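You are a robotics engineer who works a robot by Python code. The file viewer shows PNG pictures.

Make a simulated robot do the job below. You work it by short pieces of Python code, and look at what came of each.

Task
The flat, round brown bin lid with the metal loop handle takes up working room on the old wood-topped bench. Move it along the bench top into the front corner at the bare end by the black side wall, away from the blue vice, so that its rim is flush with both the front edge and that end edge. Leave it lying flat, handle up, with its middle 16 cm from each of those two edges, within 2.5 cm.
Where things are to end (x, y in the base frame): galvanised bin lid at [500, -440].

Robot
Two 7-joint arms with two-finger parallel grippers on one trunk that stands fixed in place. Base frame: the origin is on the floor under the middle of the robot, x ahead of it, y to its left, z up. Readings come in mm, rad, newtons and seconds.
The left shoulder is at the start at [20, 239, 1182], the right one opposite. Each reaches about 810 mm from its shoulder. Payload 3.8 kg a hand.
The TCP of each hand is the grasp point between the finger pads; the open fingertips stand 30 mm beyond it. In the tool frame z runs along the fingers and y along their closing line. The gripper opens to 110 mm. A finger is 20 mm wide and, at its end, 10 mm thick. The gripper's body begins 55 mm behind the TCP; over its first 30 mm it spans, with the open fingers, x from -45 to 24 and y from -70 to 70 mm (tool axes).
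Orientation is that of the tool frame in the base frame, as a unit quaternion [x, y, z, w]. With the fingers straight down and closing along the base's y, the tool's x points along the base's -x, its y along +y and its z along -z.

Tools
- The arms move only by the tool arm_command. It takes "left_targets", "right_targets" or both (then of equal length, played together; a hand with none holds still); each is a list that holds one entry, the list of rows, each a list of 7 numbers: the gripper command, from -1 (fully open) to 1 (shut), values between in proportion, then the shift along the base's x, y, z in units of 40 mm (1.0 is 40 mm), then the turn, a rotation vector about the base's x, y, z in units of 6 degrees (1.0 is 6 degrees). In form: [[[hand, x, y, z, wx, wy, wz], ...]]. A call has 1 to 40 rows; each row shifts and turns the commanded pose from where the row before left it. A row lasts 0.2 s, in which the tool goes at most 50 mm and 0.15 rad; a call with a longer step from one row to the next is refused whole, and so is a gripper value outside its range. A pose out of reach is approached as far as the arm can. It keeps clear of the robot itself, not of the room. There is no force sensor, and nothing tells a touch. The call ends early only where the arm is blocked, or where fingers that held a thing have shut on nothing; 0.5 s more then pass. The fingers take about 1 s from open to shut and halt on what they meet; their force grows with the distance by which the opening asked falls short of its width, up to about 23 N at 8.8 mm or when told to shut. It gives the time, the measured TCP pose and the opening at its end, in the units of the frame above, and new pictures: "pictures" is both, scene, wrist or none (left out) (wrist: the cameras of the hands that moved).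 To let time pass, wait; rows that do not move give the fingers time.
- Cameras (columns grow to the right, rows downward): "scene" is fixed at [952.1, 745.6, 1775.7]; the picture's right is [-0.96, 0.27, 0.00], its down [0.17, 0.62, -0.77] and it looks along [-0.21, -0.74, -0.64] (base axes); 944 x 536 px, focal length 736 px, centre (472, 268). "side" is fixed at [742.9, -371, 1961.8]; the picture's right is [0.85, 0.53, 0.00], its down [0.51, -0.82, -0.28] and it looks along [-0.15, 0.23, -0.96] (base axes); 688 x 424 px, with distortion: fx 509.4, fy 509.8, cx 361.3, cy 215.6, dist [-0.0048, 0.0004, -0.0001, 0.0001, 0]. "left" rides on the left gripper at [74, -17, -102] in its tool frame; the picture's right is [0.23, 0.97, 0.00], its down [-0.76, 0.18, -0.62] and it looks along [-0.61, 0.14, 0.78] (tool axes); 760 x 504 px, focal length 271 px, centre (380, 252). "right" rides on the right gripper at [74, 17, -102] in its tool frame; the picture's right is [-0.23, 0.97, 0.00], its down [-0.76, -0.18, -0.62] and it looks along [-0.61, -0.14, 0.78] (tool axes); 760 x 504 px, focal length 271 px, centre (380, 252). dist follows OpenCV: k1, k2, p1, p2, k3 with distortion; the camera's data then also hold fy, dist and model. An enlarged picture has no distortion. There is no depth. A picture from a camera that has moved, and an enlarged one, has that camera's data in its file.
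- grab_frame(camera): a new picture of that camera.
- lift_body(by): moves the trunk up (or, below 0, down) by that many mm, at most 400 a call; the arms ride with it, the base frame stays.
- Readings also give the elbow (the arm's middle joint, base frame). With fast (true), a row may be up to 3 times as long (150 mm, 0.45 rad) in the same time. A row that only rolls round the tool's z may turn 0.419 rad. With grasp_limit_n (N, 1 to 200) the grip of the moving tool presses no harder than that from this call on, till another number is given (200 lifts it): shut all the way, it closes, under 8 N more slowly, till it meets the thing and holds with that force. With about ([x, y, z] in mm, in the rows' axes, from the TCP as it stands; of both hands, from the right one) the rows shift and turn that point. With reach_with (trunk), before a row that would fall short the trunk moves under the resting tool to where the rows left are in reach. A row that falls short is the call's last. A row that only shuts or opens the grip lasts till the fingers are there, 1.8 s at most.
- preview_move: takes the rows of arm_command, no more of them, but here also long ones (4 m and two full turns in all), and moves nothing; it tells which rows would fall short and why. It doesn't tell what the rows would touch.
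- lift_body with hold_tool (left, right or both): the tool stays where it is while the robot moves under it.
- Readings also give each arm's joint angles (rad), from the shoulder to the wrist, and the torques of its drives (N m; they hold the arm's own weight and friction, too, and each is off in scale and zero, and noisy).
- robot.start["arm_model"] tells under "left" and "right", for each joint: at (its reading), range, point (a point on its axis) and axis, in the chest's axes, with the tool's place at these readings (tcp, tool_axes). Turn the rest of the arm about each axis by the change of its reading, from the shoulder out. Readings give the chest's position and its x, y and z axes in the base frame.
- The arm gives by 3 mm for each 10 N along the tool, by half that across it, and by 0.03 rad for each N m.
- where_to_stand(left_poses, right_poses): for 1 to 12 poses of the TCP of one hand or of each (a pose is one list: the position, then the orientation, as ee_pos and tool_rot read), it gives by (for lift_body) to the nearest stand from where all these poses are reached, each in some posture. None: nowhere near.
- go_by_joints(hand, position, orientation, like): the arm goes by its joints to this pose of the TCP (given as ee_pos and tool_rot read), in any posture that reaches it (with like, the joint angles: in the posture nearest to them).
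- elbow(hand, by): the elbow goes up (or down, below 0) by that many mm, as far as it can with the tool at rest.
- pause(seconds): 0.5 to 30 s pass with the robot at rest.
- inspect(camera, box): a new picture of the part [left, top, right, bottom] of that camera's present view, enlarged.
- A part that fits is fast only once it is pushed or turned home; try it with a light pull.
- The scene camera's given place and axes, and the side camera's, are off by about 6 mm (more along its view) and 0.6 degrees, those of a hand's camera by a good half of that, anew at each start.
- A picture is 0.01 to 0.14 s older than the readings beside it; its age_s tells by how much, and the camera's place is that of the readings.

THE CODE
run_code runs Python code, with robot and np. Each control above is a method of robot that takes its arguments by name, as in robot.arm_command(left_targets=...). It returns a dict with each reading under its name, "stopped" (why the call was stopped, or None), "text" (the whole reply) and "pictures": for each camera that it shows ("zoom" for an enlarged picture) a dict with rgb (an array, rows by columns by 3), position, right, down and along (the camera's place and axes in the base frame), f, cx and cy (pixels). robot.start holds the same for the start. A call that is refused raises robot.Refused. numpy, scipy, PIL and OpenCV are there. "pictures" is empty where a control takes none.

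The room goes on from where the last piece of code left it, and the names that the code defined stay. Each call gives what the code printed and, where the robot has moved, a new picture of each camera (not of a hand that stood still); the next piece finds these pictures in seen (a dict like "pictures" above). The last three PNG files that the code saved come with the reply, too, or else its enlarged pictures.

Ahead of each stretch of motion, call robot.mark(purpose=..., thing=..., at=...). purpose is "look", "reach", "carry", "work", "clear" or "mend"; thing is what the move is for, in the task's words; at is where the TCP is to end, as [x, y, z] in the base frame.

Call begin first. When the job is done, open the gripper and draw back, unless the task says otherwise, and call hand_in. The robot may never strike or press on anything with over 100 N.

Request:
begin()

```text
The code runs in /workdir/runs/start0.
time: 0.0
left_ee_pos: [291.5, -24.2, 1185.4]
left_tool_rot: [0.0, 1.0, 0.0, 0.001]
left_width: 109.9
left_joint angles: [1.728, 0.087, -1.094, 1.833, 1.873, -1.991, 1.848]
left_joint torques: [12.49, 0.72, 5.89, -1.45, -0.05, 0.0, 0.03]
left_elbow: [336.6, 242.0, 1245.5]
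right_ee_pos: [289.1, -385.6, 1097.2]
right_tool_rot: [0.0, 1.0, 0.0, 0.0]
right_width: 109.9
right_joint angles: [0.145, 1.881, 0.061, 2.239, 1.943, -1.541, 0.651]
right_joint torques: [5.38, 11.2, 6.19, -2.28, 0.02, -0.2, 0.02]
right_elbow: [32.1, -544.8, 1286.4]
trunk travel left (down, up): [-279.0, 291.0]
chest position: [0.1, -0.9, 1182.1]
chest axes: [[1.0, 0.0, 0.0], [0.0, 1.0, 0.0], [0.0, 0.0, 1.0]]
at 0 s; pictures: scene, right, left, side
```

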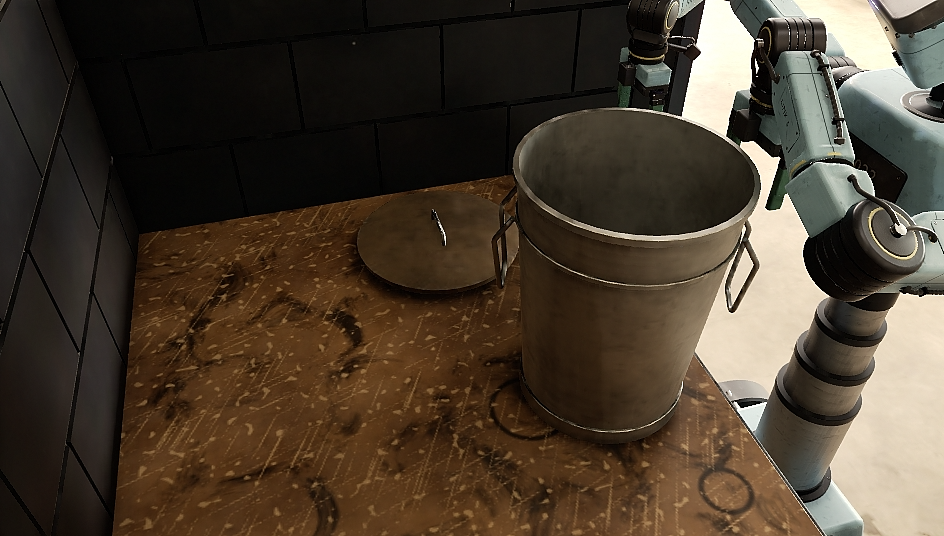

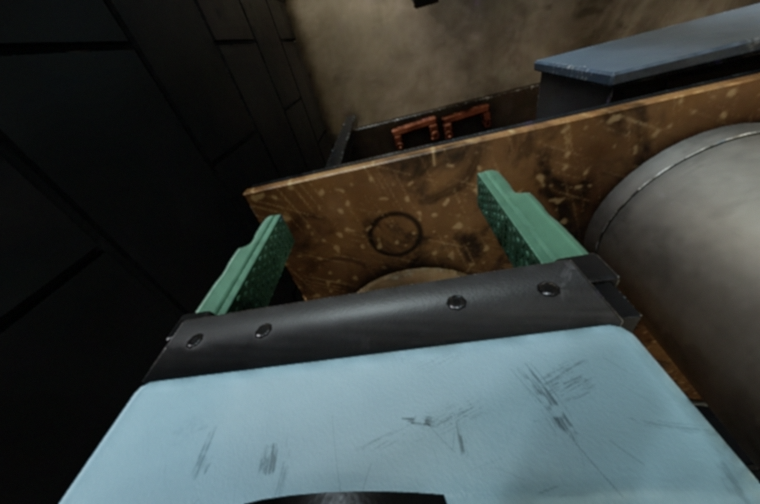

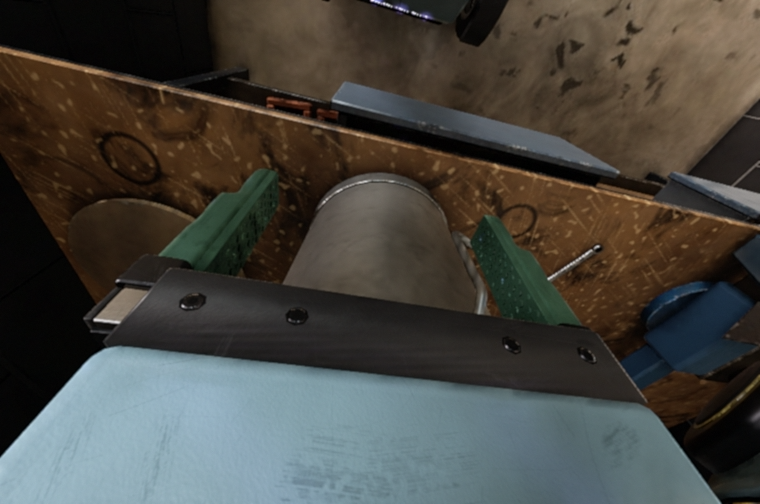

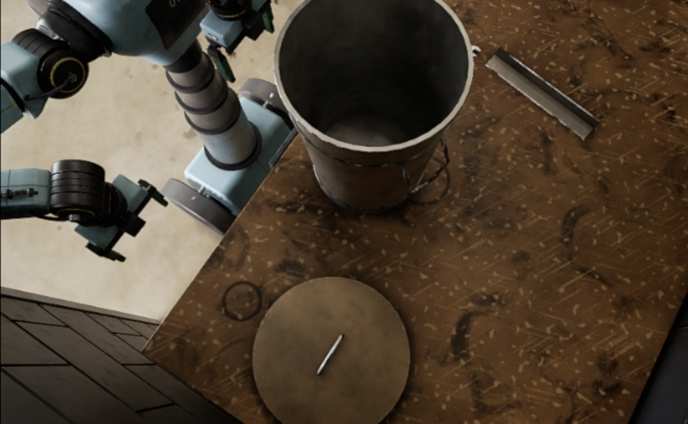

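```python
from PIL import Image
S=robot.start
print(S.keys())
for k,v in S['pictures'].items():
    print(k,{a:(b if a!='rgb' else b.shape) for a,b in v.items()})
print(S['arm_model'])
z1=robot.inspect(camera='scene',box=[340,160,540,310])['pictures']['zoom']
z2=robot.inspect(camera='side',box=[230,260,430,424])['pictures']['zoom']
z3=robot.inspect(camera='scene',box=[405,195,475,260])['pictures']['zoom']
for i,z in enumerate([z1,z2,z3]):
    print({a:(b if a!='rgb' else b.shape) for a,b in z.items()})
    Image.fromarray(z['rgb']).save(f'z{i}.png')
```

```text
dict_keys(['stopped', 'text', 'time', 'left_ee_pos', 'left_tool_rot', 'left_width', 'left_joint angles', 'left_joint torques', 'left_elbow', 'right_ee_pos', 'right_tool_rot', 'right_width', 'right_joint angles', 'right_joint torques', 'right_elbow', 'trunk travel left (down, up)', 'chest position', 'chest axes', 'pictures', 'arm_model'])
scene {'position': array([ 952.1,  745.6, 1775.7]), 'right': array([-0.9625,  0.2714,  0.    ]), 'down': array([ 0.1739,  0.6166, -0.7678]), 'along': array([-0.2084, -0.739 , -0.6406]), 'f': 736.3, 'cx': 472.0, 'cy': 268.0, 'age_s': 0.051, 'rgb': (536, 944, 3)}
right {'position': array([ 215.6, -369.6, 1199.8]), 'right': array([0.225 , 0.9744, 0.    ]), 'down': array([ 0.7625, -0.1761,  0.6225]), 'along': array([ 0.6065, -0.1401, -0.7826]), 'f': 271.2, 'cx': 380.0, 'cy': 252.0, 'age_s': 0.033, 'rgb': (504, 760, 3)}
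left {'position': array([ 217.8,  -41.3, 1284.4]), 'right': array([-0.2281,  0.9736, -0.0017]), 'down': array([0.761 , 0.1794, 0.6235]), 'along': array([ 0.6073,  0.1409, -0.7819]), 'f': 271.2, 'cx': 380.0, 'cy': 252.0, 'age_s': 0.036, 'rgb': (504, 760, 3)}
side {'position': array([ 742.9, -371. , 1961.8]), 'right': array([0.8496, 0.5275, 0.    ]), 'down': array([ 0.507 , -0.8166, -0.2761]), 'along': array([-0.1456,  0.2346, -0.9611]), 'f': 509.4, 'cx': 361.3, 'cy': 215.6, 'fy': 509.8, 'dist': array([-0.0048,  0.0004, -0.0001,  0.0001,  0.    ]), 'model': 'radial', 'age_s': 0.044, 'rgb': (424, 688, 3)}
{'left': {'at': [1.72788, 0.08709, -1.09502, 1.83329, 1.87204, -1.99125, 1.849], 'range': [[-1.15192, 2.96706], [-0.40143, 2.56563], [-2.56563, 2.56563], [0.03491, 2.51327], [-2.86234, 2.86234], [-2.00713, 2.00713], [-3.00197, 3.00197]], 'point': [[20.0, 169.8, 0.0], [20.0, 238.8, 0.0], [115.2, 247.2, 15.1], [337.4, 240.7, 64.0], [341.6, 152.8, 110.8], [290.9, -24.9, 193.4], [290.9, -24.9, 138.4]], 'axis': [[0.0, -1.0, 0.0], [-0.1564, 0.0, 0.9877], [-0.984, -0.087, -0.1558], [0.1784, -0.4563, -0.8718], [0.2507, 0.8778, -0.4082], [-0.9616, 0.2746, 0.0], [0.0, 0.0, 1.0]], 'slides': [False, False, False, False, False, False, False], 'tcp': [290.9, -24.9, 3.4], 'tool_axes': [[-1.0, -0.0001, 0.0], [-0.0001, 1.0, 0.0], [0.0, 0.0, -1.0]]}, 'right': {'at': [0.14434, 1.88234, 0.06161, 2.24013, 1.9422, -1.5406, 0.65083], 'range': [[-1.15192, 2.96706], [-0.40143, 2.56563], [-2.56563, 2.56563], [0.03491, 2.51327], [-2.86234, 2.86234], [-2.00713, 2.00713], [-3.00197, 3.00197]], 'point': [[20.0, -169.8, 0.0], [20.0, -238.8, 0.0], [15.7, -330.9, 29.3], [34.8, -545.1, 103.7], [127.5, -509.2, 111.6], [288.4, -386.7, 105.5], [288.4, -386.7, 50.5]], 'axis': [[0.0, -1.0, 0.0], [-0.9896, 0.0,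 -0.1438], [-0.0441, -0.9519, 0.3033], [-0.1975, 0.3059, 0.9314], [0.7954, 0.6054, -0.0302], [0.6056, -0.7957, 0.0001], [0.0, -0.0001, -1.0]], 'slides': [False, False, False, False, False, False, False], 'tcp': [288.4, -386.7, -84.5], 'tool_axes': [[-1.0, 0.0003, 0.0], [0.0003, 1.0, -0.0001], [0.0, -0.0001, -1.0]]}}
{'position': array([ 952.1,  745.6, 1775.7]), 'right': array([-0.9625,  0.2714,  0.    ]), 'down': array([ 0.1739,  0.6166, -0.7678]), 'along': array([-0.2084, -0.739 , -0.6406]), 'f': 2631.1, 'cx': 586.3, 'cy': 385.9, 'age_s': 0.051, 'rgb': (536, 944, 3)}
{'position': array([ 742.9, -371. , 1961.8]), 'right': array([0.8496, 0.5275, 0.    ]), 'down': array([ 0.507 , -0.8166, -0.2761]), 'along': array([-0.1456,  0.2346, -0.9611]), 'f': 1304.9, 'cx': 424.2, 'cy': -113.7, 'age_s': 0.044, 'rgb': (420, 688, 3)}
{'position': array([ 952.1,  745.6, 1775.7]), 'right': array([-0.9625,  0.2714,  0.    ]), 'down': array([ 0.1739,  0.6166, -0.7678]), 'along': array([-0.2084, -0.739 , -0.6406]), 'f': 6071.8, 'cx': 735.9, 'cy': 602.0, 'age_s': 0.051, 'rgb': (536, 944, 3)}
at 0 s; pictures: z0.png, z1.png, z2.png
```

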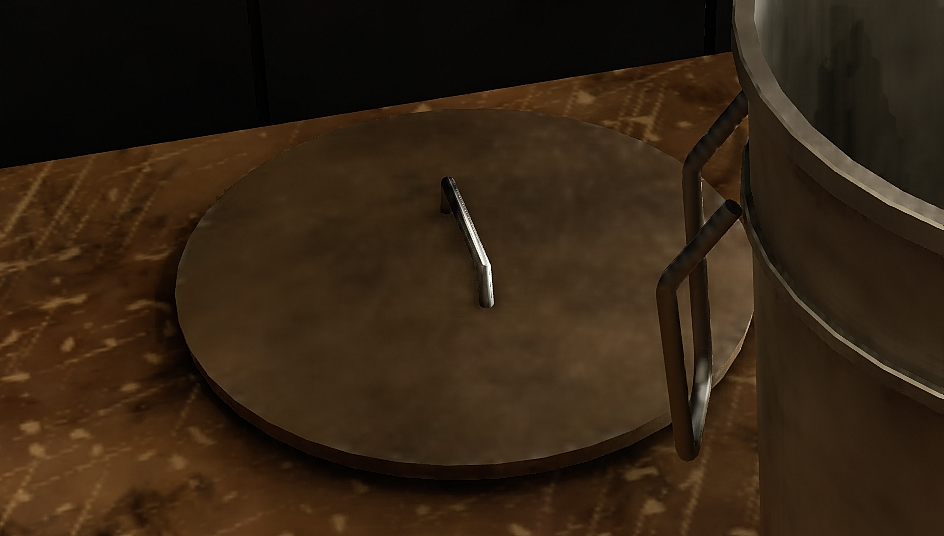

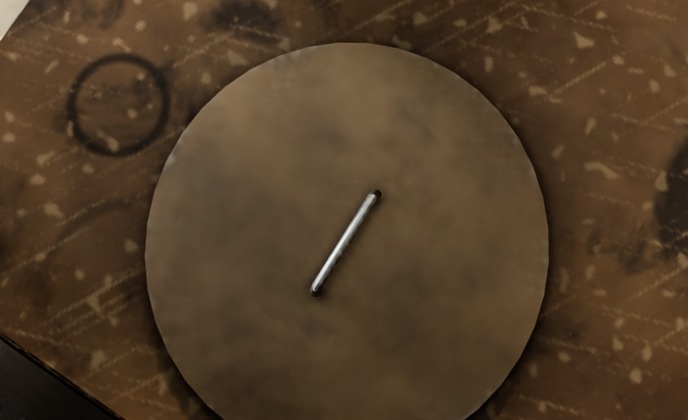

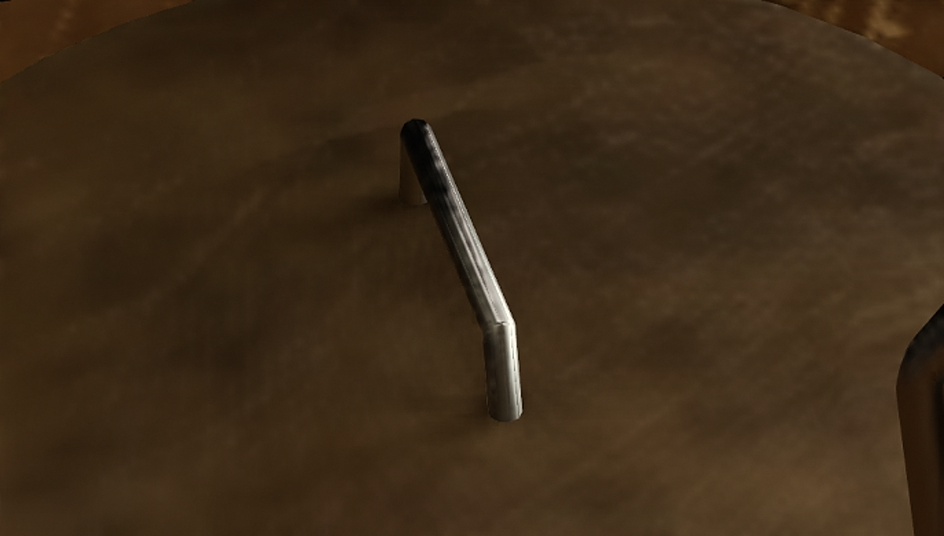

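```python
import cv2
P=S['pictures']
def ray(c,u,v):
    if 'dist' in c and c.get('dist') is not None:
        K=np.array([[c['f'],0,c['cx']],[0,c['fy'],c['cy']],[0,0,1]])
        x,y=cv2.undistortPoints(np.array([[[u,v]]],float),K,np.array(c['dist']))[0,0]
    else:
        x=(u-c['cx'])/c['f'];y=(v-c['cy'])/c['f']
    d=np.array(c['along'])+x*np.array(c['right'])+y*np.array(c['down'])
    return np.array(c['position'],float),d/np.linalg.norm(d)
def tri(*rs):
    A=np.zeros((3,3));b=np.zeros(3)
    for o,d in rs:
        M=np.eye(3)-np.outer(d,d);A+=M;b+=M@o
    p=np.linalg.solve(A,b)
    return p.round(1),[round(np.linalg.norm(np.cross(p-o,d)),1) for o,d in rs]
def onz(c,u,v,z):
    o,d=ray(c,u,v);return (o+d*(z-o[2])/d[2]).round(1)
def proj(c,p):
    q=np.array(p,float)-c['position'];w=q@c['along']
    return np.array([c['cx']+c['f']*(q@c['right'])/w,c['cy']+c['f']*(q@c['down'])/w]).round(1)
print('far end',tri(ray(z3,416,128),ray(z2,315,291)))
print('near end',tri(ray(z3,499,325),ray(z2,377,194)))
print('bench corner',tri(ray(P['side'],141,352),ray(P['right'],244,192)))
print('ring',tri(ray(P['side'],241.5,301),ray(P['right'],395,233),ray(P['left'],129,157)))
for z in [780,800,820,840,850,860]:
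    print(z,onz(P['side'],141,352,z),onz(P['side'],298,134,z),onz(P['side'],241,423,z),onz(P['scene'],140,234,z),onz(P['scene'],510,175,z),onz(P['scene'],696,355,z),onz(P['scene'],822,535,z))
print(onz(z3,505,412,850),onz(z3,412,198,850))
z4=robot.inspect(camera='side',box=[100,260,300,424])['pictures']['zoom']
z5=robot.inspect(camera='right',box=[220,130,520,330])['pictures']['zoom']
z6=robot.inspect(camera='left',box=[0,30,300,330])['pictures']['zoom']
for i,z in enumerate([z4,z5,z6]):
    Image.fromarray((255*(z['rgb']/255.)**0.6).astype(np.uint8)).save(f'z{i}.png')
```

```text
far end (array([ 691.6, -434.9,  919.7]), [np.float64(8.0), np.float64(8.0)])
near end (array([ 692.8, -349.1,  922.7]), [np.float64(7.5), np.float64(7.5)])
bench corner (array([ 338.5, -597.2,  848.9]), [np.float64(2.7), np.float64(2.7)])
ring (array([ 456.2, -400.1,  849.8]), [np.float64(0.9), np.float64(1.2), np.float64(1.8)])
780 [ 311.7 -613.8  780. ] [314.5  15.4 780. ] [ 588.8 -616.2  780. ] [1310.1 -718.5  780. ] [ 439.2 -724.9  780. ] [297.7 -48.9 780. ] [298.9 327.  780. ]
800 [ 319.  -609.7  800. ] [321.8   8.8 800. ] [ 591.4 -612.1  800. ] [1302.9 -689.1  800. ] [ 449.5 -695.4  800. ] [310.8 -33.  800. ] [312.1 335.4 800. ]
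820 [ 326.3 -605.6  820. ] [329.    2.3 820. ] [ 594.  -607.9  820. ] [1295.7 -659.7  820. ] [ 459.8 -665.9  820. ] [324. -17. 820.] [325.2 343.8 820. ]
840 [ 333.6 -601.5  840. ] [336.3  -4.2 840. ] [ 596.6 -603.8  840. ] [1288.5 -630.3  840. ] [ 470.1 -636.3  840. ] [337.1  -1.1 840. ] [338.3 352.2 840. ]
850 [ 337.2 -599.4  850. ] [339.9  -7.5 850. ] [ 597.9 -601.7  850. ] [1284.9 -615.6  850. ] [ 475.2 -621.6  850. ] [343.7   6.9 850. ] [344.9 356.4 850. ]
860 [ 340.9 -597.4  860. ] [343.5 -10.8 860. ] [ 599.2 -599.6  860. ] [1281.3 -600.9  860. ] [ 480.4 -606.8  860. ] [350.2  14.9 860. ] [351.4 360.6 860. ]
[ 686.  -408.4  850. ] [ 687.3 -502.   850. ]
at 0 s; pictures: z0.png, z1.png, z2.png
```

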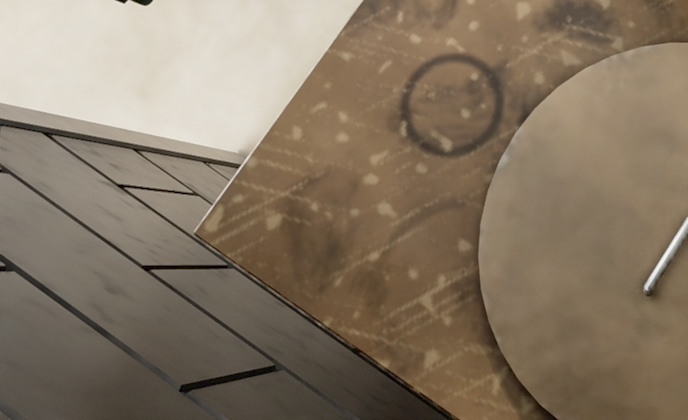

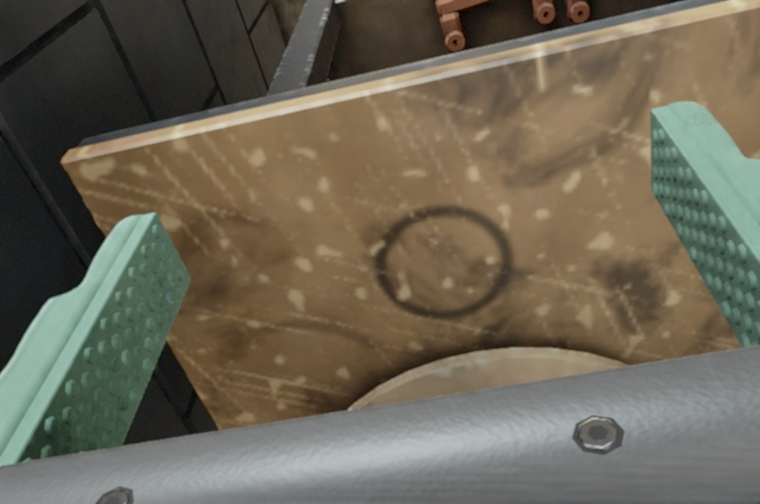

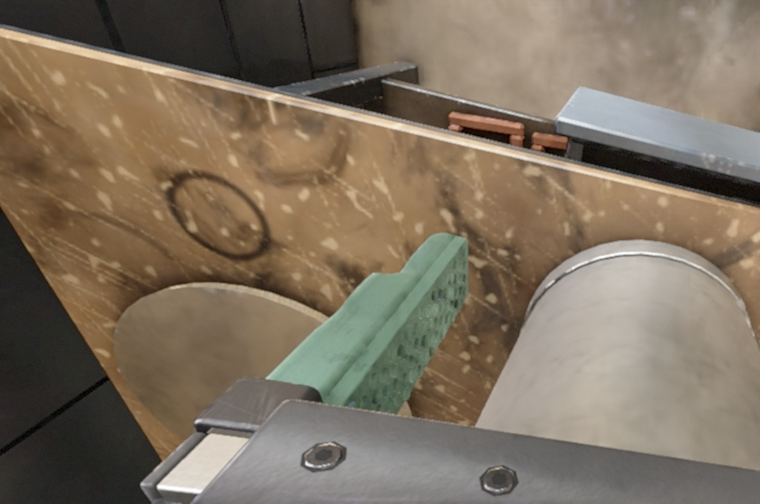

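```python
from scipy.optimize import least_squares
from scipy.spatial.transform import Rotation as R
def circ(pts):
    pts=np.array(pts)[:,:2];A=np.c_[2*pts,np.ones(len(pts))];s=np.linalg.lstsq(A,(pts**2).sum(1),rcond=None)[0]
    r=np.sqrt(s[2]+s[0]**2+s[1]**2);return s[:2].round(1),round(r,1),np.abs(np.linalg.norm(pts-s[:2],axis=1)-r).max().round(1)
rim_side=[(146,246),(349,42),(549,243),(221,417),(476,417),(173,150),(490,104),(252,68)]
rim_scene=[(176,290),(472,109),(440,465),(217,200),(300,146),(620,134),(264,419),(600,445),(669,413)]
for z in [860,870,880,890,900]:
    print(z,circ([onz(z2,u,v,z) for u,v in rim_side]),circ([onz(z1,u,v,z) for u,v in rim_scene]))
for z in [900,910,920,930]:
    print(z,onz(z2,315,291,z),onz(z2,377,194,z),onz(z3,416,128,z),onz(z3,499,325,z))
bs=[(275,65),(473,50),(365,151),(300,123),(440,124),(300,6),(442,4)]
bc=[(513,160),(761,187),(620,108),(655,240),(560,215),(720,128),(735,222)]
for z in [1200,1250,1280,1300]:
    print(z,circ([onz(P['side'],u,v,z) for u,v in bs]),circ([onz(P['scene'],u,v,z) for u,v in bc]))
# top views at bench level
def top(c,z,x0=300,x1=1100,y0=-650,y1=0):
    X,Y=np.meshgrid(np.arange(x0,x1),np.arange(y1,y0,-1))
    q=np.stack([X,Y,np.full(X.shape,z)],-1)-c['position'];w=q@c['along']
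    u=c['cx']+c['f']*(q@c['right'])/w;v=c['cy']+c['f']*(q@c['down'])/w
    return cv2.remap(c['rgb'],u.astype(np.float32),v.astype(np.float32),cv2.INTER_LINEAR)
za=robot.inspect(camera='scene',box=[180,160,560,380])['pictures']['zoom']
zb=robot.inspect(camera='side',box=[240,180,620,424])['pictures']['zoom']
g=lambda a:(255*(a/255.)**0.6).astype(np.uint8)
Image.fromarray(g(top(za,850))).save('t0.png');Image.fromarray(g(top(zb,850))).save('t1.png')
Image.fromarray((255*(z1['rgb']/255.)**0.45).astype(np.uint8)).save('t2.png')
```

```text
860 (array([ 683. , -392.4]), np.float64(164.7), np.float64(2.1)) (array([ 691.7, -426.5]), np.float64(166.7), np.float64(1.2))
870 (array([ 683.6, -392.2]), np.float64(163.2), np.float64(2.1)) (array([ 694.5, -413.6]), np.float64(164.9), np.float64(1.1))
880 (array([ 684.1, -392.1]), np.float64(161.7), np.float64(2.1)) (array([ 697.4, -400.8]), np.float64(163.1), np.float64(1.1))
890 (array([ 684.7, -391.9]), np.float64(160.2), np.float64(2.0)) (array([ 700.2, -388.1]), np.float64(161.2), np.float64(1.1))
900 (array([ 685.2, -391.7]), np.float64(158.7), np.float64(2.0)) (array([ 703.1, -375.3]), np.float64(159.4), np.float64(1.1))
900 [ 682.6 -434.7  900. ] [ 684.2 -347.2  900. ] [ 693.8 -463.1  900. ] [ 693.6 -379.   900. ]
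910 [ 683.2 -434.1  910. ] [ 684.7 -347.5  910. ] [ 696.8 -449.2  910. ] [ 696.5 -366.2  910. ]
920 [ 683.7 -433.5  920. ] [ 685.3 -347.7  920. ] [ 699.7 -435.4  920. ] [ 699.5 -353.4  920. ]
930 [ 684.3 -432.9  930. ] [ 685.8 -347.9  930. ] [ 702.7 -421.6  930. ] [ 702.4 -340.5  930. ]
1200 (array([498.3,  61. ]), np.float64(167.9), np.float64(5.0)) (array([467.9, -81.8]), np.float64(179.1), np.float64(6.1))
1250 (array([514.4,  32.7]), np.float64(156.9), np.float64(4.7)) (array([510. ,  -9.9]), np.float64(163.6), np.float64(5.6))
1280 (array([524. ,  15.7]), np.float64(150.3), np.float64(4.6)) (array([535.2,  33.2]), np.float64(154.2), np.float64(5.3))
1300 (array([530.4,   4.3]), np.float64(145.9), np.float64(4.4)) (array([552.1,  61.9]), np.float64(148.0), np.float64(5.0))
at 0 s; pictures: t0.png, t1.png, t2.png
```

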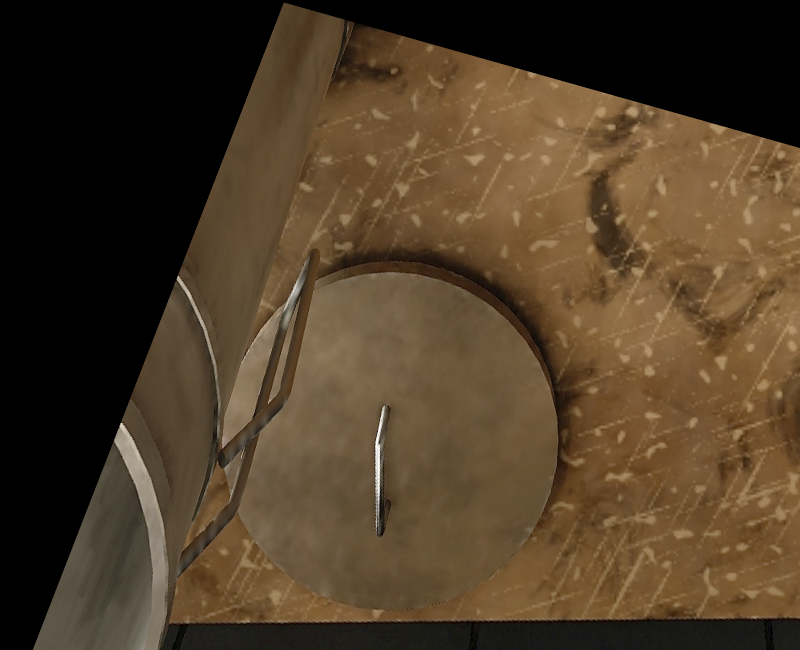

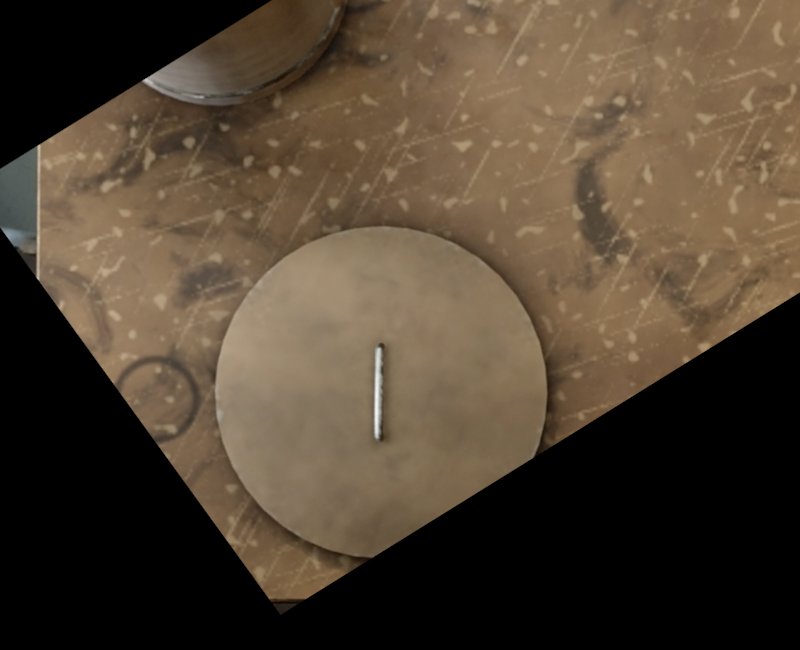

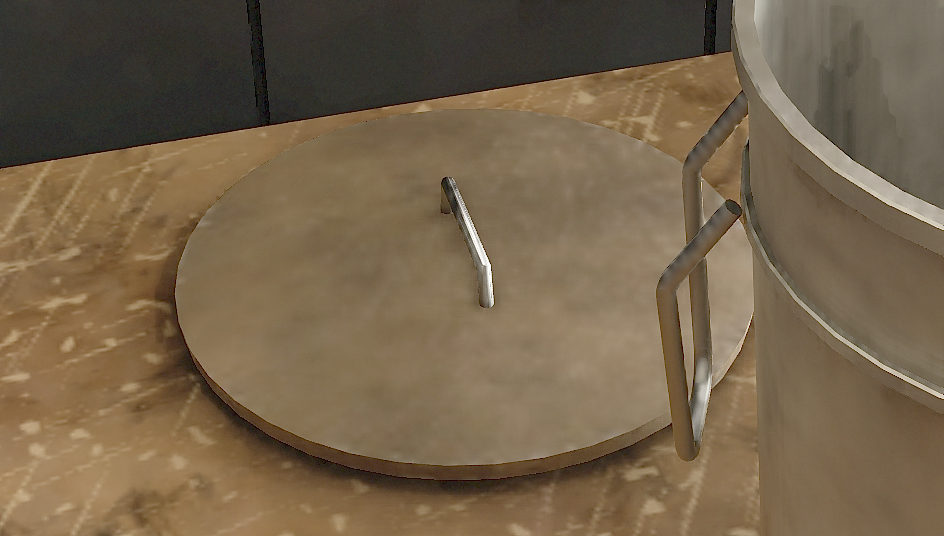

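```python
print('wall foot',onz(P['right'],292,10,0),onz(P['right'],325,140,0),onz(P['left'],210,10,0),onz(P['left'],212,65,0),onz(P['side'],160,320,0))
def ony(c,u,v,y):
    o,d=ray(c,u,v);return (o+d*(y-o[1])/d[1]).round(1)
for y in [-620,-650,-680,-720]:
    print(y,ony(P['side'],0,293,y),ony(P['side'],158,325,y),ony(P['scene'],668,110,y),ony(P['scene'],685,20,y))
R0=R.from_quat([0,1,0,0])
def ori(yaw,tilt): return R.from_euler('y',-tilt,degrees=True)*R.from_euler('z',yaw,degrees=True)*R0
p0=np.array(S['right_ee_pos'])
for yaw in [90,-90,0]:
  for tilt in [0,15,20,25,30,35]:
    Q=ori(yaw,tilt); tcp=np.array([685,-391,914])-Q.apply([0,0,16])
    rv=(Q*R0.inv()).as_rotvec(degrees=True)/6
    r=robot.preview_move(right_targets=[[[0,*((tcp-p0)/40),*rv]]])
    w=robot.where_to_stand(right_poses=[[*tcp,*Q.as_quat()],[*(tcp+[-185,-49,0]),*Q.as_quat()]])
    print(yaw,tilt,tcp.round(),r['text'],'|',w['text'])
```

```text
wall foot [  83.9 -637.8    0. ] [ 499.5 -675.4    0. ] [ 286.2 -645.9    0. ] [ 455.3 -662.8    0. ] [  14.7 -643.8    0. ]
-620 [ 110.6 -620.  1018.8] [ 125.2 -620.   285.9] [  94.3 -620.   962.5] [  94.2 -620.  1174.8]
-650 [  34.5 -650.   905.2] [  50.7 -650.    84. ] [  75.5 -650.   944.6] [  75.3 -650.  1161.6]
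-680 [ -41.7 -680.   791.6] [ -23.7 -680.  -117.9] [  56.6 -680.   926.8] [  56.5 -680.  1148.4]
-720 [-143.3 -720.   640.1] [-122.9 -720.  -387.1] [  31.5 -720.   902.9] [  31.4 -720.  1130.8]
90 0 [ 685. -391.  930.] right hand would fall short: row 1 (row 1: joint 1, 2 at its end (1 is at the shoulder); short by 128.0 mm and 0.471 rad; no clear posture reaches the last pose from here; with reach_with the robot looks for a place from which the rows are in reach) | by: None
90 15 [ 681. -391.  929.] right hand would fall short: row 1 (row 1: joint 1, 2 at its end (1 is at the shoulder); short by 89.0 mm and 0.332 rad; no clear posture reaches the last pose from here; it does with the tool turned by [0.0, -0.524, 0.0] rad about the base axes; with reach_with the robot looks for a place from which the rows are in reach) | by: None
90 20 [ 680. -391.  929.] right hand would fall short: row 1 (row 1: joint 1, 2 at its end (1 is at the shoulder); short by 76.0 mm and 0.279 rad; another posture of the arm reaches the last pose; with reach_with the robot looks for a place from which the rows are in reach) | by: None
90 25 [ 678. -391.  929.] right hand would fall short: row 1 (row 1: joint 1, 2 at its end (1 is at the shoulder); short by 63.0 mm and 0.227 rad; another posture of the arm reaches the last pose; with reach_with the robot looks for a place from which the rows are in reach) | by: None
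90 30 [ 677. -391.  928.] right hand would fall short: row 1 (row 1: joint 1, 2 at its end (1 is at the shoulder); short by 53.0 mm and 0.209 rad; another posture of the arm reaches the last pose; with reach_with the robot looks for a place from which the rows are in reach) | by: 0.0
90 35 [ 676. -391.  927.] right hand would fall short: row 1 (row 1: joint 1, 2 at its end (1 is at the shoulder); short by 43.0 mm and 0.175 rad; another posture of the arm reaches the last pose; with reach_with the robot looks for a place from which the rows are in reach) | by: -100.0
-90 0 [ 685. -391.  930.] right hand would fall short: row 1 (row 1: joint 1, 2 at its end (1 is at the shoulder); short by 128.0 mm and 0.471 rad; no clear posture reaches the last pose from here; with reach_with the robot looks for a place from which the rows are in reach) | by: None
-90 15 [ 681. -391.  929.] right hand would fall short: row 1 (row 1: joint 1, 2 at its end (1 is at the shoulder); short by 88.0 mm and 0.332 rad; no clear posture reaches the last pose from here; it does with the tool turned by [0.0, -0.524, 0.0] rad about the base axes; with reach_with the robot looks for a place from which the rows are in reach) | by: None
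-90 20 [ 680. -391.  929.] right hand would fall short: row 1 (row 1: joint 1, 2 at its end (1 is at the shoulder); short by 75.0 mm and 0.279 rad; another posture of the arm reaches the last pose; with reach_with the robot looks for a place from which the rows are in reach) | by: None
-90 25 [ 678. -391.  929.] right hand would fall short: row 1 (row 1: joint 1, 2 at its end (1 is at the shoulder); short by 63.0 mm and 0.227 rad; another posture of the arm reaches the last pose; with reach_with the robot looks for a place from which the rows are in reach) | by: None
-90 30 [ 677. -391.  928.] right hand would fall short: row 1 (row 1: joint 1, 2 at its end (1 is at the shoulder); short by 52.0 mm and 0.209 rad; another posture of the arm reaches the last pose; with reach_with the robot looks for a place from which the rows are in reach) | by: 0.0
-90 35 [ 676. -391.  927.] right hand would fall short: row 1 (row 1: joint 1, 2 at its end (1 is at the shoulder); short by 42.0 mm and 0.157 rad; another posture of the arm reaches the last pose; with reach_with the robot looks for a place from which the rows are in reach) | by: -100.0
0 0 [ 685. -391.  930.] right hand would fall short: row 1 (row 1: joint 1, 2 at its end (1 is at the shoulder); short by 127.0 mm and 0.0 rad; no clear posture reaches the last pose from here; with reach_with the robot looks for a place from which the rows are in reach) | by: None
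0 15 [ 681. -391.  929.] right hand would fall short: row 1 (row 1: joint 1, 2 at its end (1 is at the shoulder); short by 89.0 mm and 0.052 rad; no clear posture reaches the last pose from here; it does with the tool turned by [0.0, -0.524, 0.0] rad about the base axes; with reach_with the robot looks for a place from which the rows are in reach) | by: None
0 20 [ 680. -391.  929.] right hand would fall short: row 1 (row 1: joint 1, 2 at its end (1 is at the shoulder); short by 76.0 mm and 0.052 rad; another posture of the arm reaches the last pose; with reach_with the robot looks for a place from which the rows are in reach) | by: None
0 25 [ 678. -391.  929.] right hand would fall short: row 1 (row 1: joint 1, 2 at its end (1 is at the shoulder); short by 64.0 mm and 0.07 rad; another posture of the arm reaches the last pose; with reach_with the robot looks for a place from which the rows are in reach) | by: None
0 30 [ 677. -391.  928.] right hand would fall short: row 1 (row 1: joint 1, 2 at its end (1 is at the shoulder); short by 53.0 mm and 0.052 rad; another posture of the arm reaches the last pose; with reach_with the robot looks for a place from which the rows are in reach) | by: 0.0
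0 35 [ 676. -391.  927.] right hand would fall short: row 1 (row 1: joint 1, 2 at its end (1 is at the shoulder); short by 44.0 mm and 0.052 rad; another posture of the arm reaches the last pose; with reach_with the robot looks for a place from which the rows are in reach) | by: -100.0
at 0 s; pictures: scene, side
```

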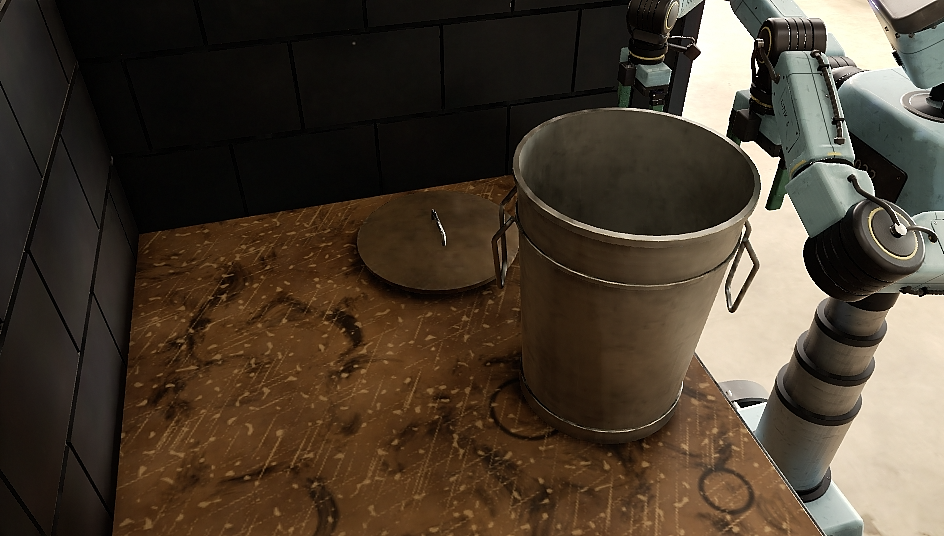

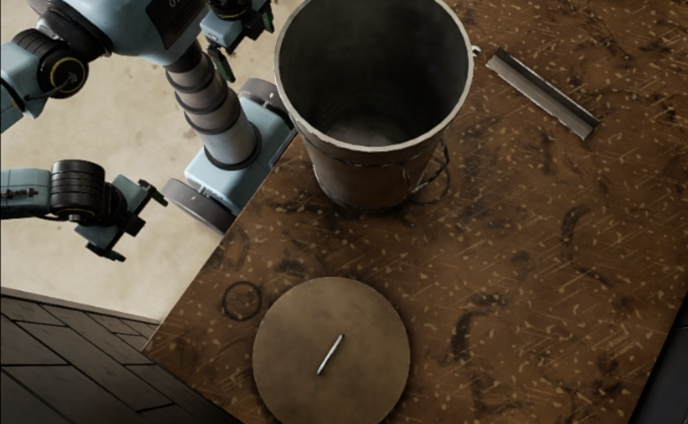

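```python
AM=S['arm_model']['right'];qa=np.array(AM['at']);PT=np.array(AM['point']);AX=np.array(AM['axis']);RG=np.array(AM['range'])
chest=np.array(S['chest position'])
def fk(q,ch=None):
    ch=chest if ch is None else ch
    Rm=np.eye(3);t=np.zeros(3);pts=[]
    for i in range(7):
        pts.append(Rm@PT[i]+t+ch)
        Ri=R.from_rotvec(AX[i]/np.linalg.norm(AX[i])*(q[i]-qa[i])).as_matrix()
        t=t+Rm@(PT[i]-Ri@PT[i]);Rm=Rm@Ri
    return Rm@np.array(AM['tcp'])+t+ch,R.from_matrix(Rm@np.array(AM['tool_axes']).T),np.array(pts)
def ik(p,Q,q0,w=2.):
    def f(q):
        a,B,_=fk(q);return np.r_[a-p,300*(B*Q.inv()).as_rotvec(),w*(q-q0)]
    s=least_squares(f,np.clip(q0,RG[:,0]+.03,RG[:,1]-.03),bounds=(RG[:,0]+.02,RG[:,1]-.02))
    return s.x,np.linalg.norm(s.fun[:6])
np.set_printoptions(suppress=True,linewidth=160)
for yaw in [90,-90]:
  for tilt in [20,25,28,30,35]:
    Q=ori(yaw,tilt); tcp=np.array([685,-391,914])-Q.apply([0,0,18])
    for nm,p in [('pre',tcp-Q.apply([0,0,70])),('grasp',tcp),('end',tcp+[-185,-49,0])]:
        q,e=ik(p,Q,np.array([0.9,0.6,-0.8,1.0,1.0,-1.0,0.65-np.radians(yaw)*0.9]))
        print(yaw,tilt,nm,q.round(2),round(e,1),fk(q)[2][3].round())
```

```text
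90 20 pre [ 1.31  0.6  -0.92  0.85  1.03 -1.44 -1.45] 0.0 [ 295. -401. 1127.]
90 20 grasp [ 1.31  0.43 -0.91  0.47  0.99 -1.24 -1.62] 0.1 [ 317. -352. 1121.]
90 20 end [ 0.83  1.16 -0.83  1.67  1.17 -1.31 -1.17] 0.0 [ 143. -527. 1098.]
90 25 pre [ 1.23  0.69 -0.91  1.04  1.02 -1.37 -1.36] 0.0 [ 276. -426. 1111.]
90 25 grasp [ 1.22  0.54 -0.92  0.71  1.   -1.19 -1.51] 0.0 [ 298. -384. 1100.]
90 25 end [ 0.79  1.21 -0.83  1.73  1.14 -1.2  -1.12] 0.0 [ 128. -534. 1102.]
90 28 pre [ 1.19  0.73 -0.9   1.13  1.01 -1.33 -1.32] 0.0 [ 264. -437. 1104.]
90 28 grasp [ 1.18  0.58 -0.92  0.81  0.99 -1.15 -1.46] 0.0 [ 288. -397. 1092.]
90 28 end [ 0.76  1.24 -0.84  1.77  1.11 -1.13 -1.09] 0.0 [ 120. -538. 1106.]
90 30 pre [ 1.16  0.76 -0.89  1.18  1.   -1.29 -1.29] 0.0 [ 257. -444. 1099.]
90 30 grasp [ 1.16  0.61 -0.92  0.87  0.98 -1.12 -1.43] 0.0 [ 282. -404. 1087.]
90 30 end [ 0.74  1.26 -0.84  1.79  1.09 -1.08 -1.07] 0.0 [ 115. -540. 1108.]
90 35 pre [ 1.09  0.82 -0.88  1.3   0.97 -1.21 -1.23] 0.0 [ 239. -459. 1090.]
90 35 grasp [ 1.1   0.66 -0.92  0.98  0.95 -1.04 -1.36] 0.0 [ 268. -419. 1077.]
90 35 end [ 0.7   1.31 -0.86  1.84  1.03 -0.95 -1.  ] 0.0 [ 103. -545. 1115.]
-90 20 pre [ 1.3   0.59 -0.89  0.85  1.   -1.44  1.69] 0.0 [ 295. -400. 1125.]
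-90 20 grasp [ 1.3   0.43 -0.89  0.47  0.98 -1.24  1.52] 0.1 [ 318. -352. 1120.]
-90 20 end [ 0.81  1.16 -0.8   1.67  1.16 -1.33  1.97] 0.0 [ 143. -526. 1094.]
-90 25 pre [ 1.22  0.68 -0.87  1.04  1.   -1.39  1.77] 0.0 [ 276. -424. 1108.]
-90 25 grasp [ 1.21  0.53 -0.89  0.71  0.97 -1.2   1.63] 0.0 [ 298. -383. 1098.]
-90 25 end [ 0.76  1.21 -0.8   1.73  1.13 -1.21  2.01] 0.0 [ 128. -533. 1099.]
-90 28 pre [ 1.17  0.72 -0.86  1.13  0.98 -1.34  1.81] 0.0 [ 265. -435. 1100.]
-90 28 grasp [ 1.17  0.57 -0.88  0.81  0.96 -1.16  1.68] 0.0 [ 288. -395. 1089.]
-90 28 end [ 0.73  1.24 -0.8   1.77  1.11 -1.14  2.04] 0.0 [ 120. -537. 1102.]
-90 30 pre [ 1.14  0.74 -0.85  1.18  0.97 -1.31  1.84] 0.0 [ 257. -442. 1095.]
-90 30 grasp [ 1.15  0.6  -0.88  0.87  0.96 -1.14  1.71] 0.0 [ 282. -402. 1084.]
-90 30 end [ 0.71  1.26 -0.8   1.79  1.09 -1.09  2.07] 0.0 [ 114. -540. 1105.]
-90 35 pre [ 1.07  0.8  -0.83  1.3   0.94 -1.23  1.9 ] 0.0 [ 240. -456. 1084.]
-90 35 grasp [ 1.09  0.65 -0.87  0.98  0.93 -1.06  1.77] 0.0 [ 268. -417. 1073.]
-90 35 end [ 0.67  1.3  -0.82  1.84  1.02 -0.97  2.13] 0.0 [ 102. -545. 1111.]
at 0 s; pictures: none, as the robot has not moved
```

```python
Q=ori(-90,25);H=np.array([686,-391,914.]);tg=H-Q.apply([0,0,18]);pre=tg-Q.apply([0,0,75])
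print(Q.as_matrix().round(2),tg,pre)
q0=np.array(S['right_joint angles'])
for seed in [[1.22,0.68,-0.87,1.04,1.,-1.39,1.77],[1.0,0.55,-0.5,1.04,0.7,-1.45,1.75]]:
    q1,e=ik(pre,Q,np.array(seed));print(q1.round(2),e)
    for s in np.linspace(0,1,11):
        p,B,pts=fk(q0+(q1-q0)*s);print(round(s,1),p.round(),B.apply([0,0,1]).round(2),'elbow',pts[3].round(),'wrist',pts[5].round())
print('bin handle',tri(ray(P['scene'],503,288),ray(P['side'],447,165)),tri(ray(P['scene'],506,268),ray(P['side'],414,191)))
```

```text
[[-0.    0.91  0.42]
 [ 1.    0.    0.  ]
 [-0.    0.42 -0.91]] [ 678.39287129 -391.          930.31354017] [ 646.69650166 -391.          998.28662419]
[ 1.22  0.68 -0.87  1.04  1.   -1.39  1.77] 0.00021994725597377518
0.0 [ 289. -388. 1098.] [-0.  0. -1.] elbow [  35. -546. 1285.] wrist [ 289. -388. 1288.]
0.1 [ 325. -417. 1095.] [ 0.12  0.07 -0.99] elbow [  34. -556. 1248.] wrist [ 303. -430. 1283.]
0.2 [ 358. -444. 1086.] [ 0.21  0.12 -0.97] elbow [  41. -562. 1210.] wrist [ 318. -467. 1270.]
0.3 [ 392. -466. 1070.] [ 0.28  0.16 -0.95] elbow [  56. -561. 1175.] wrist [ 338. -496. 1250.]
0.4 [ 426. -480. 1051.] [ 0.34  0.18 -0.93] elbow [  78. -556. 1144.] wrist [ 363. -514. 1227.]
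0.5 [ 462. -485. 1030.] [ 0.37  0.18 -0.91] elbow [ 107. -545. 1119.] wrist [ 392. -520. 1203.]
0.6 [ 500. -479. 1011.] [ 0.39  0.18 -0.9 ] elbow [ 139. -530. 1101.] wrist [ 426. -514. 1183.]
0.7 [ 538. -465.  996.] [ 0.4   0.16 -0.9 ] elbow [ 174. -509. 1091.] wrist [ 463. -496. 1168.]
0.8 [ 576. -444.  988.] [ 0.4   0.13 -0.91] elbow [ 210. -485. 1089.] wrist [ 500. -469. 1160.]
0.9 [ 613. -419.  988.] [ 0.41  0.07 -0.91] elbow [ 244. -457. 1096.] wrist [ 535. -433. 1161.]
1.0 [ 647. -391.  998.] [ 0.42  0.   -0.91] elbow [ 276. -425. 1110.] wrist [ 566. -391. 1170.]
[ 1.1   0.56 -0.51  1.04  0.73 -1.52  1.66] 0.003251058502548607
0.0 [ 289. -388. 1098.] [-0.  0. -1.] elbow [  35. -546. 1285.] wrist [ 289. -388. 1288.]
0.1 [ 329. -419. 1100.] [ 0.14  0.05 -0.99] elbow [  35. -557. 1245.] wrist [ 302. -429. 1288.]
0.2 [ 365. -449. 1096.] [ 0.26  0.09 -0.96] elbow [  44. -562. 1204.] wrist [ 317. -466. 1279.]
0.3 [ 400. -476. 1086.] [ 0.34  0.1  -0.93] elbow [  60. -561. 1166.] wrist [ 335. -495. 1264.]
0.4 [ 435. -495. 1071.] [ 0.4   0.11 -0.91] elbow [  83. -553. 1132.] wrist [ 358. -516. 1243.]
0.5 [ 470. -504. 1052.] [ 0.44  0.11 -0.89] elbow [ 112. -540. 1104.] wrist [ 387. -525. 1221.]
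0.6 [ 507. -501. 1032.] [ 0.46  0.11 -0.88] elbow [ 145. -521. 1082.] wrist [ 420. -522. 1199.]
0.7 [ 544. -488. 1014.] [ 0.46  0.1  -0.88] elbow [ 180. -497. 1069.] wrist [ 457. -507. 1182.]
0.8 [ 581. -463. 1001.] [ 0.45  0.08 -0.89] elbow [ 216. -468. 1064.] wrist [ 496. -479. 1170.]
0.9 [ 616. -430.  996.] [ 0.43  0.05 -0.9 ] elbow [ 251. -435. 1067.] wrist [ 533. -440. 1166.]
1.0 [ 647. -391.  998.] [ 0.42 -0.   -0.91] elbow [ 282. -398. 1077.] wrist [ 566. -391. 1170.]
bin handle (array([ 695.7,    6.8, 1088.1]), [np.float64(2.5), np.float64(2.5)]) (array([ 668.2,  -60.7, 1064.6]), [np.float64(3.1), np.float64(3.1)])
at 0 s; pictures: none, as the robot has not moved
```

```python
pre=tg-Q.apply([0,0,85])
q1,e=ik(pre,Q,np.array([1.15,0.62,-0.7,1.04,0.87,-1.45,1.72]))
robot.mark(purpose='reach',thing='bin lid handle',at=[round(float(v)) for v in tg])
r=robot.go_by_joints(hand='right',position=pre.tolist(),orientation=Q.as_quat().tolist(),like=q1.tolist())
print(pre,q1,r['text'])
```

```text
[ 642.47031904 -391.         1007.34970206] [ 1.1602532   0.64127164 -0.68981537  1.07628934  0.87892404 -1.48422364  1.73718203] time: 2.8
left_ee_pos: [291.5, -24.1, 1185.4]
left_tool_rot: [0.0, 1.0, 0.0, 0.001]
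left_width: 109.9
left_joint angles: [1.728, 0.087, -1.096, 1.834, 1.873, -1.991, 1.848]
left_joint torques: [12.22, 1.07, 6.15, -1.44, -0.04, -0.02, 0.01]
left_elbow: [336.6, 242.0, 1245.5]
right_ee_pos: [642.3, -390.9, 1007.6]
right_tool_rot: [0.69, 0.69, 0.153, 0.154]
right_width: 109.9
right_joint angles: [1.138, 0.621, -0.628, 1.079, 0.834, -1.504, 1.717]
right_joint torques: [16.98, 3.56, 4.86, 3.25, -0.11, 0.35, 0.08]
right_elbow: [279.5, -413.5, 1089.8]
trunk travel left (down, up): [-279.0, 291.0]
chest position: [0.1, -0.8, 1182.2]
chest axes: [[1.0, 0.0, 0.0], [0.0, 1.0, -0.0001], [0.0, 0.0001, 1.0]]
at 3 s; pictures: scene, right, side
```

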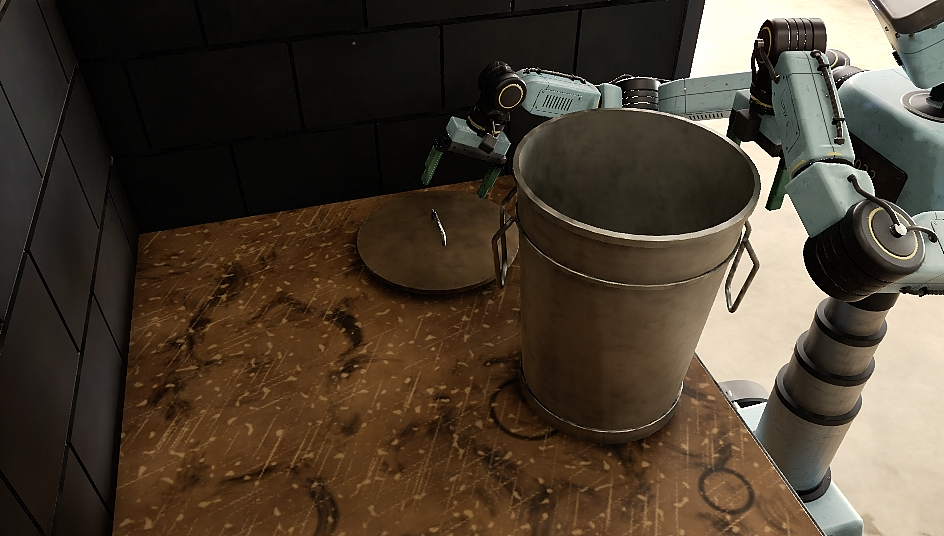

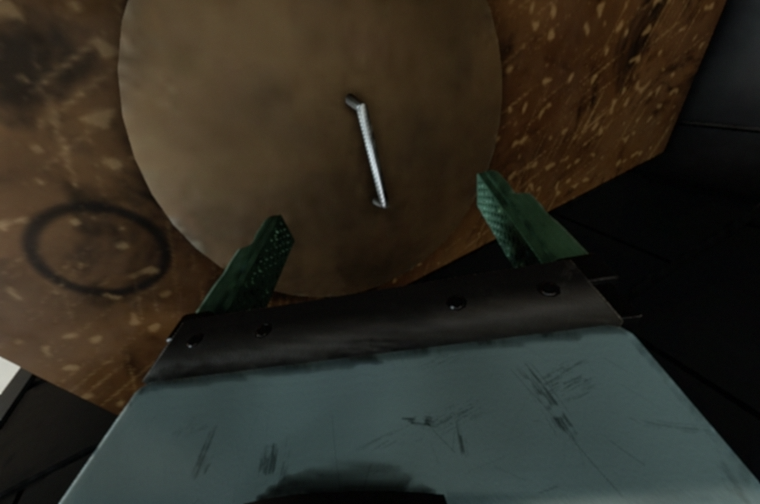

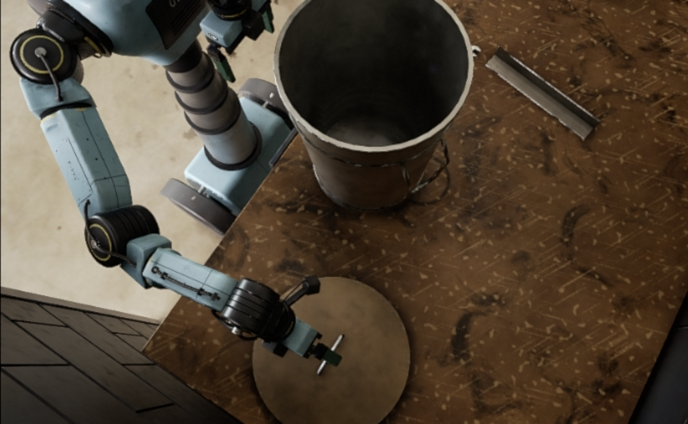

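```python
W=seen['right']
zw=robot.inspect(camera='right',box=[280,80,460,225])['pictures']['zoom']
zs=robot.inspect(camera='scene',box=[390,130,520,260])['pictures']['zoom']
zd=robot.inspect(camera='side',box=[270,310,380,390])['pictures']['zoom']
for i,z in enumerate([zw,zs,zd]):
    Image.fromarray(g(z['rgb'])).save(f'z{i}.png')
print(W['position'],proj(zw,[686,-348,914]),proj(zw,[685,-434,914]))
print(tri(ray(W,361,105),ray(z2,377,194)),tri(ray(W,383,205),ray(z2,315,291)))
print(tri(ray(W,361,105),ray(z2,377,194),ray(z3,499,325)),tri(ray(W,383,205),ray(z2,315,291),ray(z3,416,128)))
print('ring',circ([onz(W,u,v,850) for u,v in [(29,245),(167,250),(85,207),(105,290),(140,221),(52,277)]]))
print('edge',onz(W,120,414,850),onz(W,25,371,850),onz(W,660,154,850),onz(W,540,196,850))
for z in [870,877,885]:
    print(z,circ([onz(W,u,v,z) for u,v in [(118,60),(126,5),(135,155),(200,252),(310,296),(440,248),(502,90),(488,5)]]))
```

```text
[ 615.3 -317.5 1107.8] [358.2  69.1] [446.3 452.4]
(array([ 684.2, -349. ,  913.3]), [np.float64(1.6), np.float64(1.6)]) (array([ 683.6, -433.8,  903.2]), [np.float64(1.1), np.float64(1.1)])
(array([ 689.1, -350.8,  917. ]), [np.float64(6.5), np.float64(5.1), np.float64(11.0)]) (array([ 688.3, -434.7,  912.6]), [np.float64(8.3), np.float64(5.0), np.float64(12.4)])
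ring (array([ 464.8, -399.3]), np.float64(38.9), np.float64(1.7))
edge [ 350.  -567.1  850. ] [ 347.2 -469.1  850. ] [1246.7 -600.8  850. ] [ 950.1 -559.2  850. ]
870 (array([ 687.4, -394.8]), np.float64(161.2), np.float64(2.0))
877 (array([ 685.3, -392.5]), np.float64(156.5), np.float64(1.9))
885 (array([ 682.8, -389.9]), np.float64(151.1), np.float64(1.8))
at 3 s; pictures: z0.png, z1.png, z2.png
```

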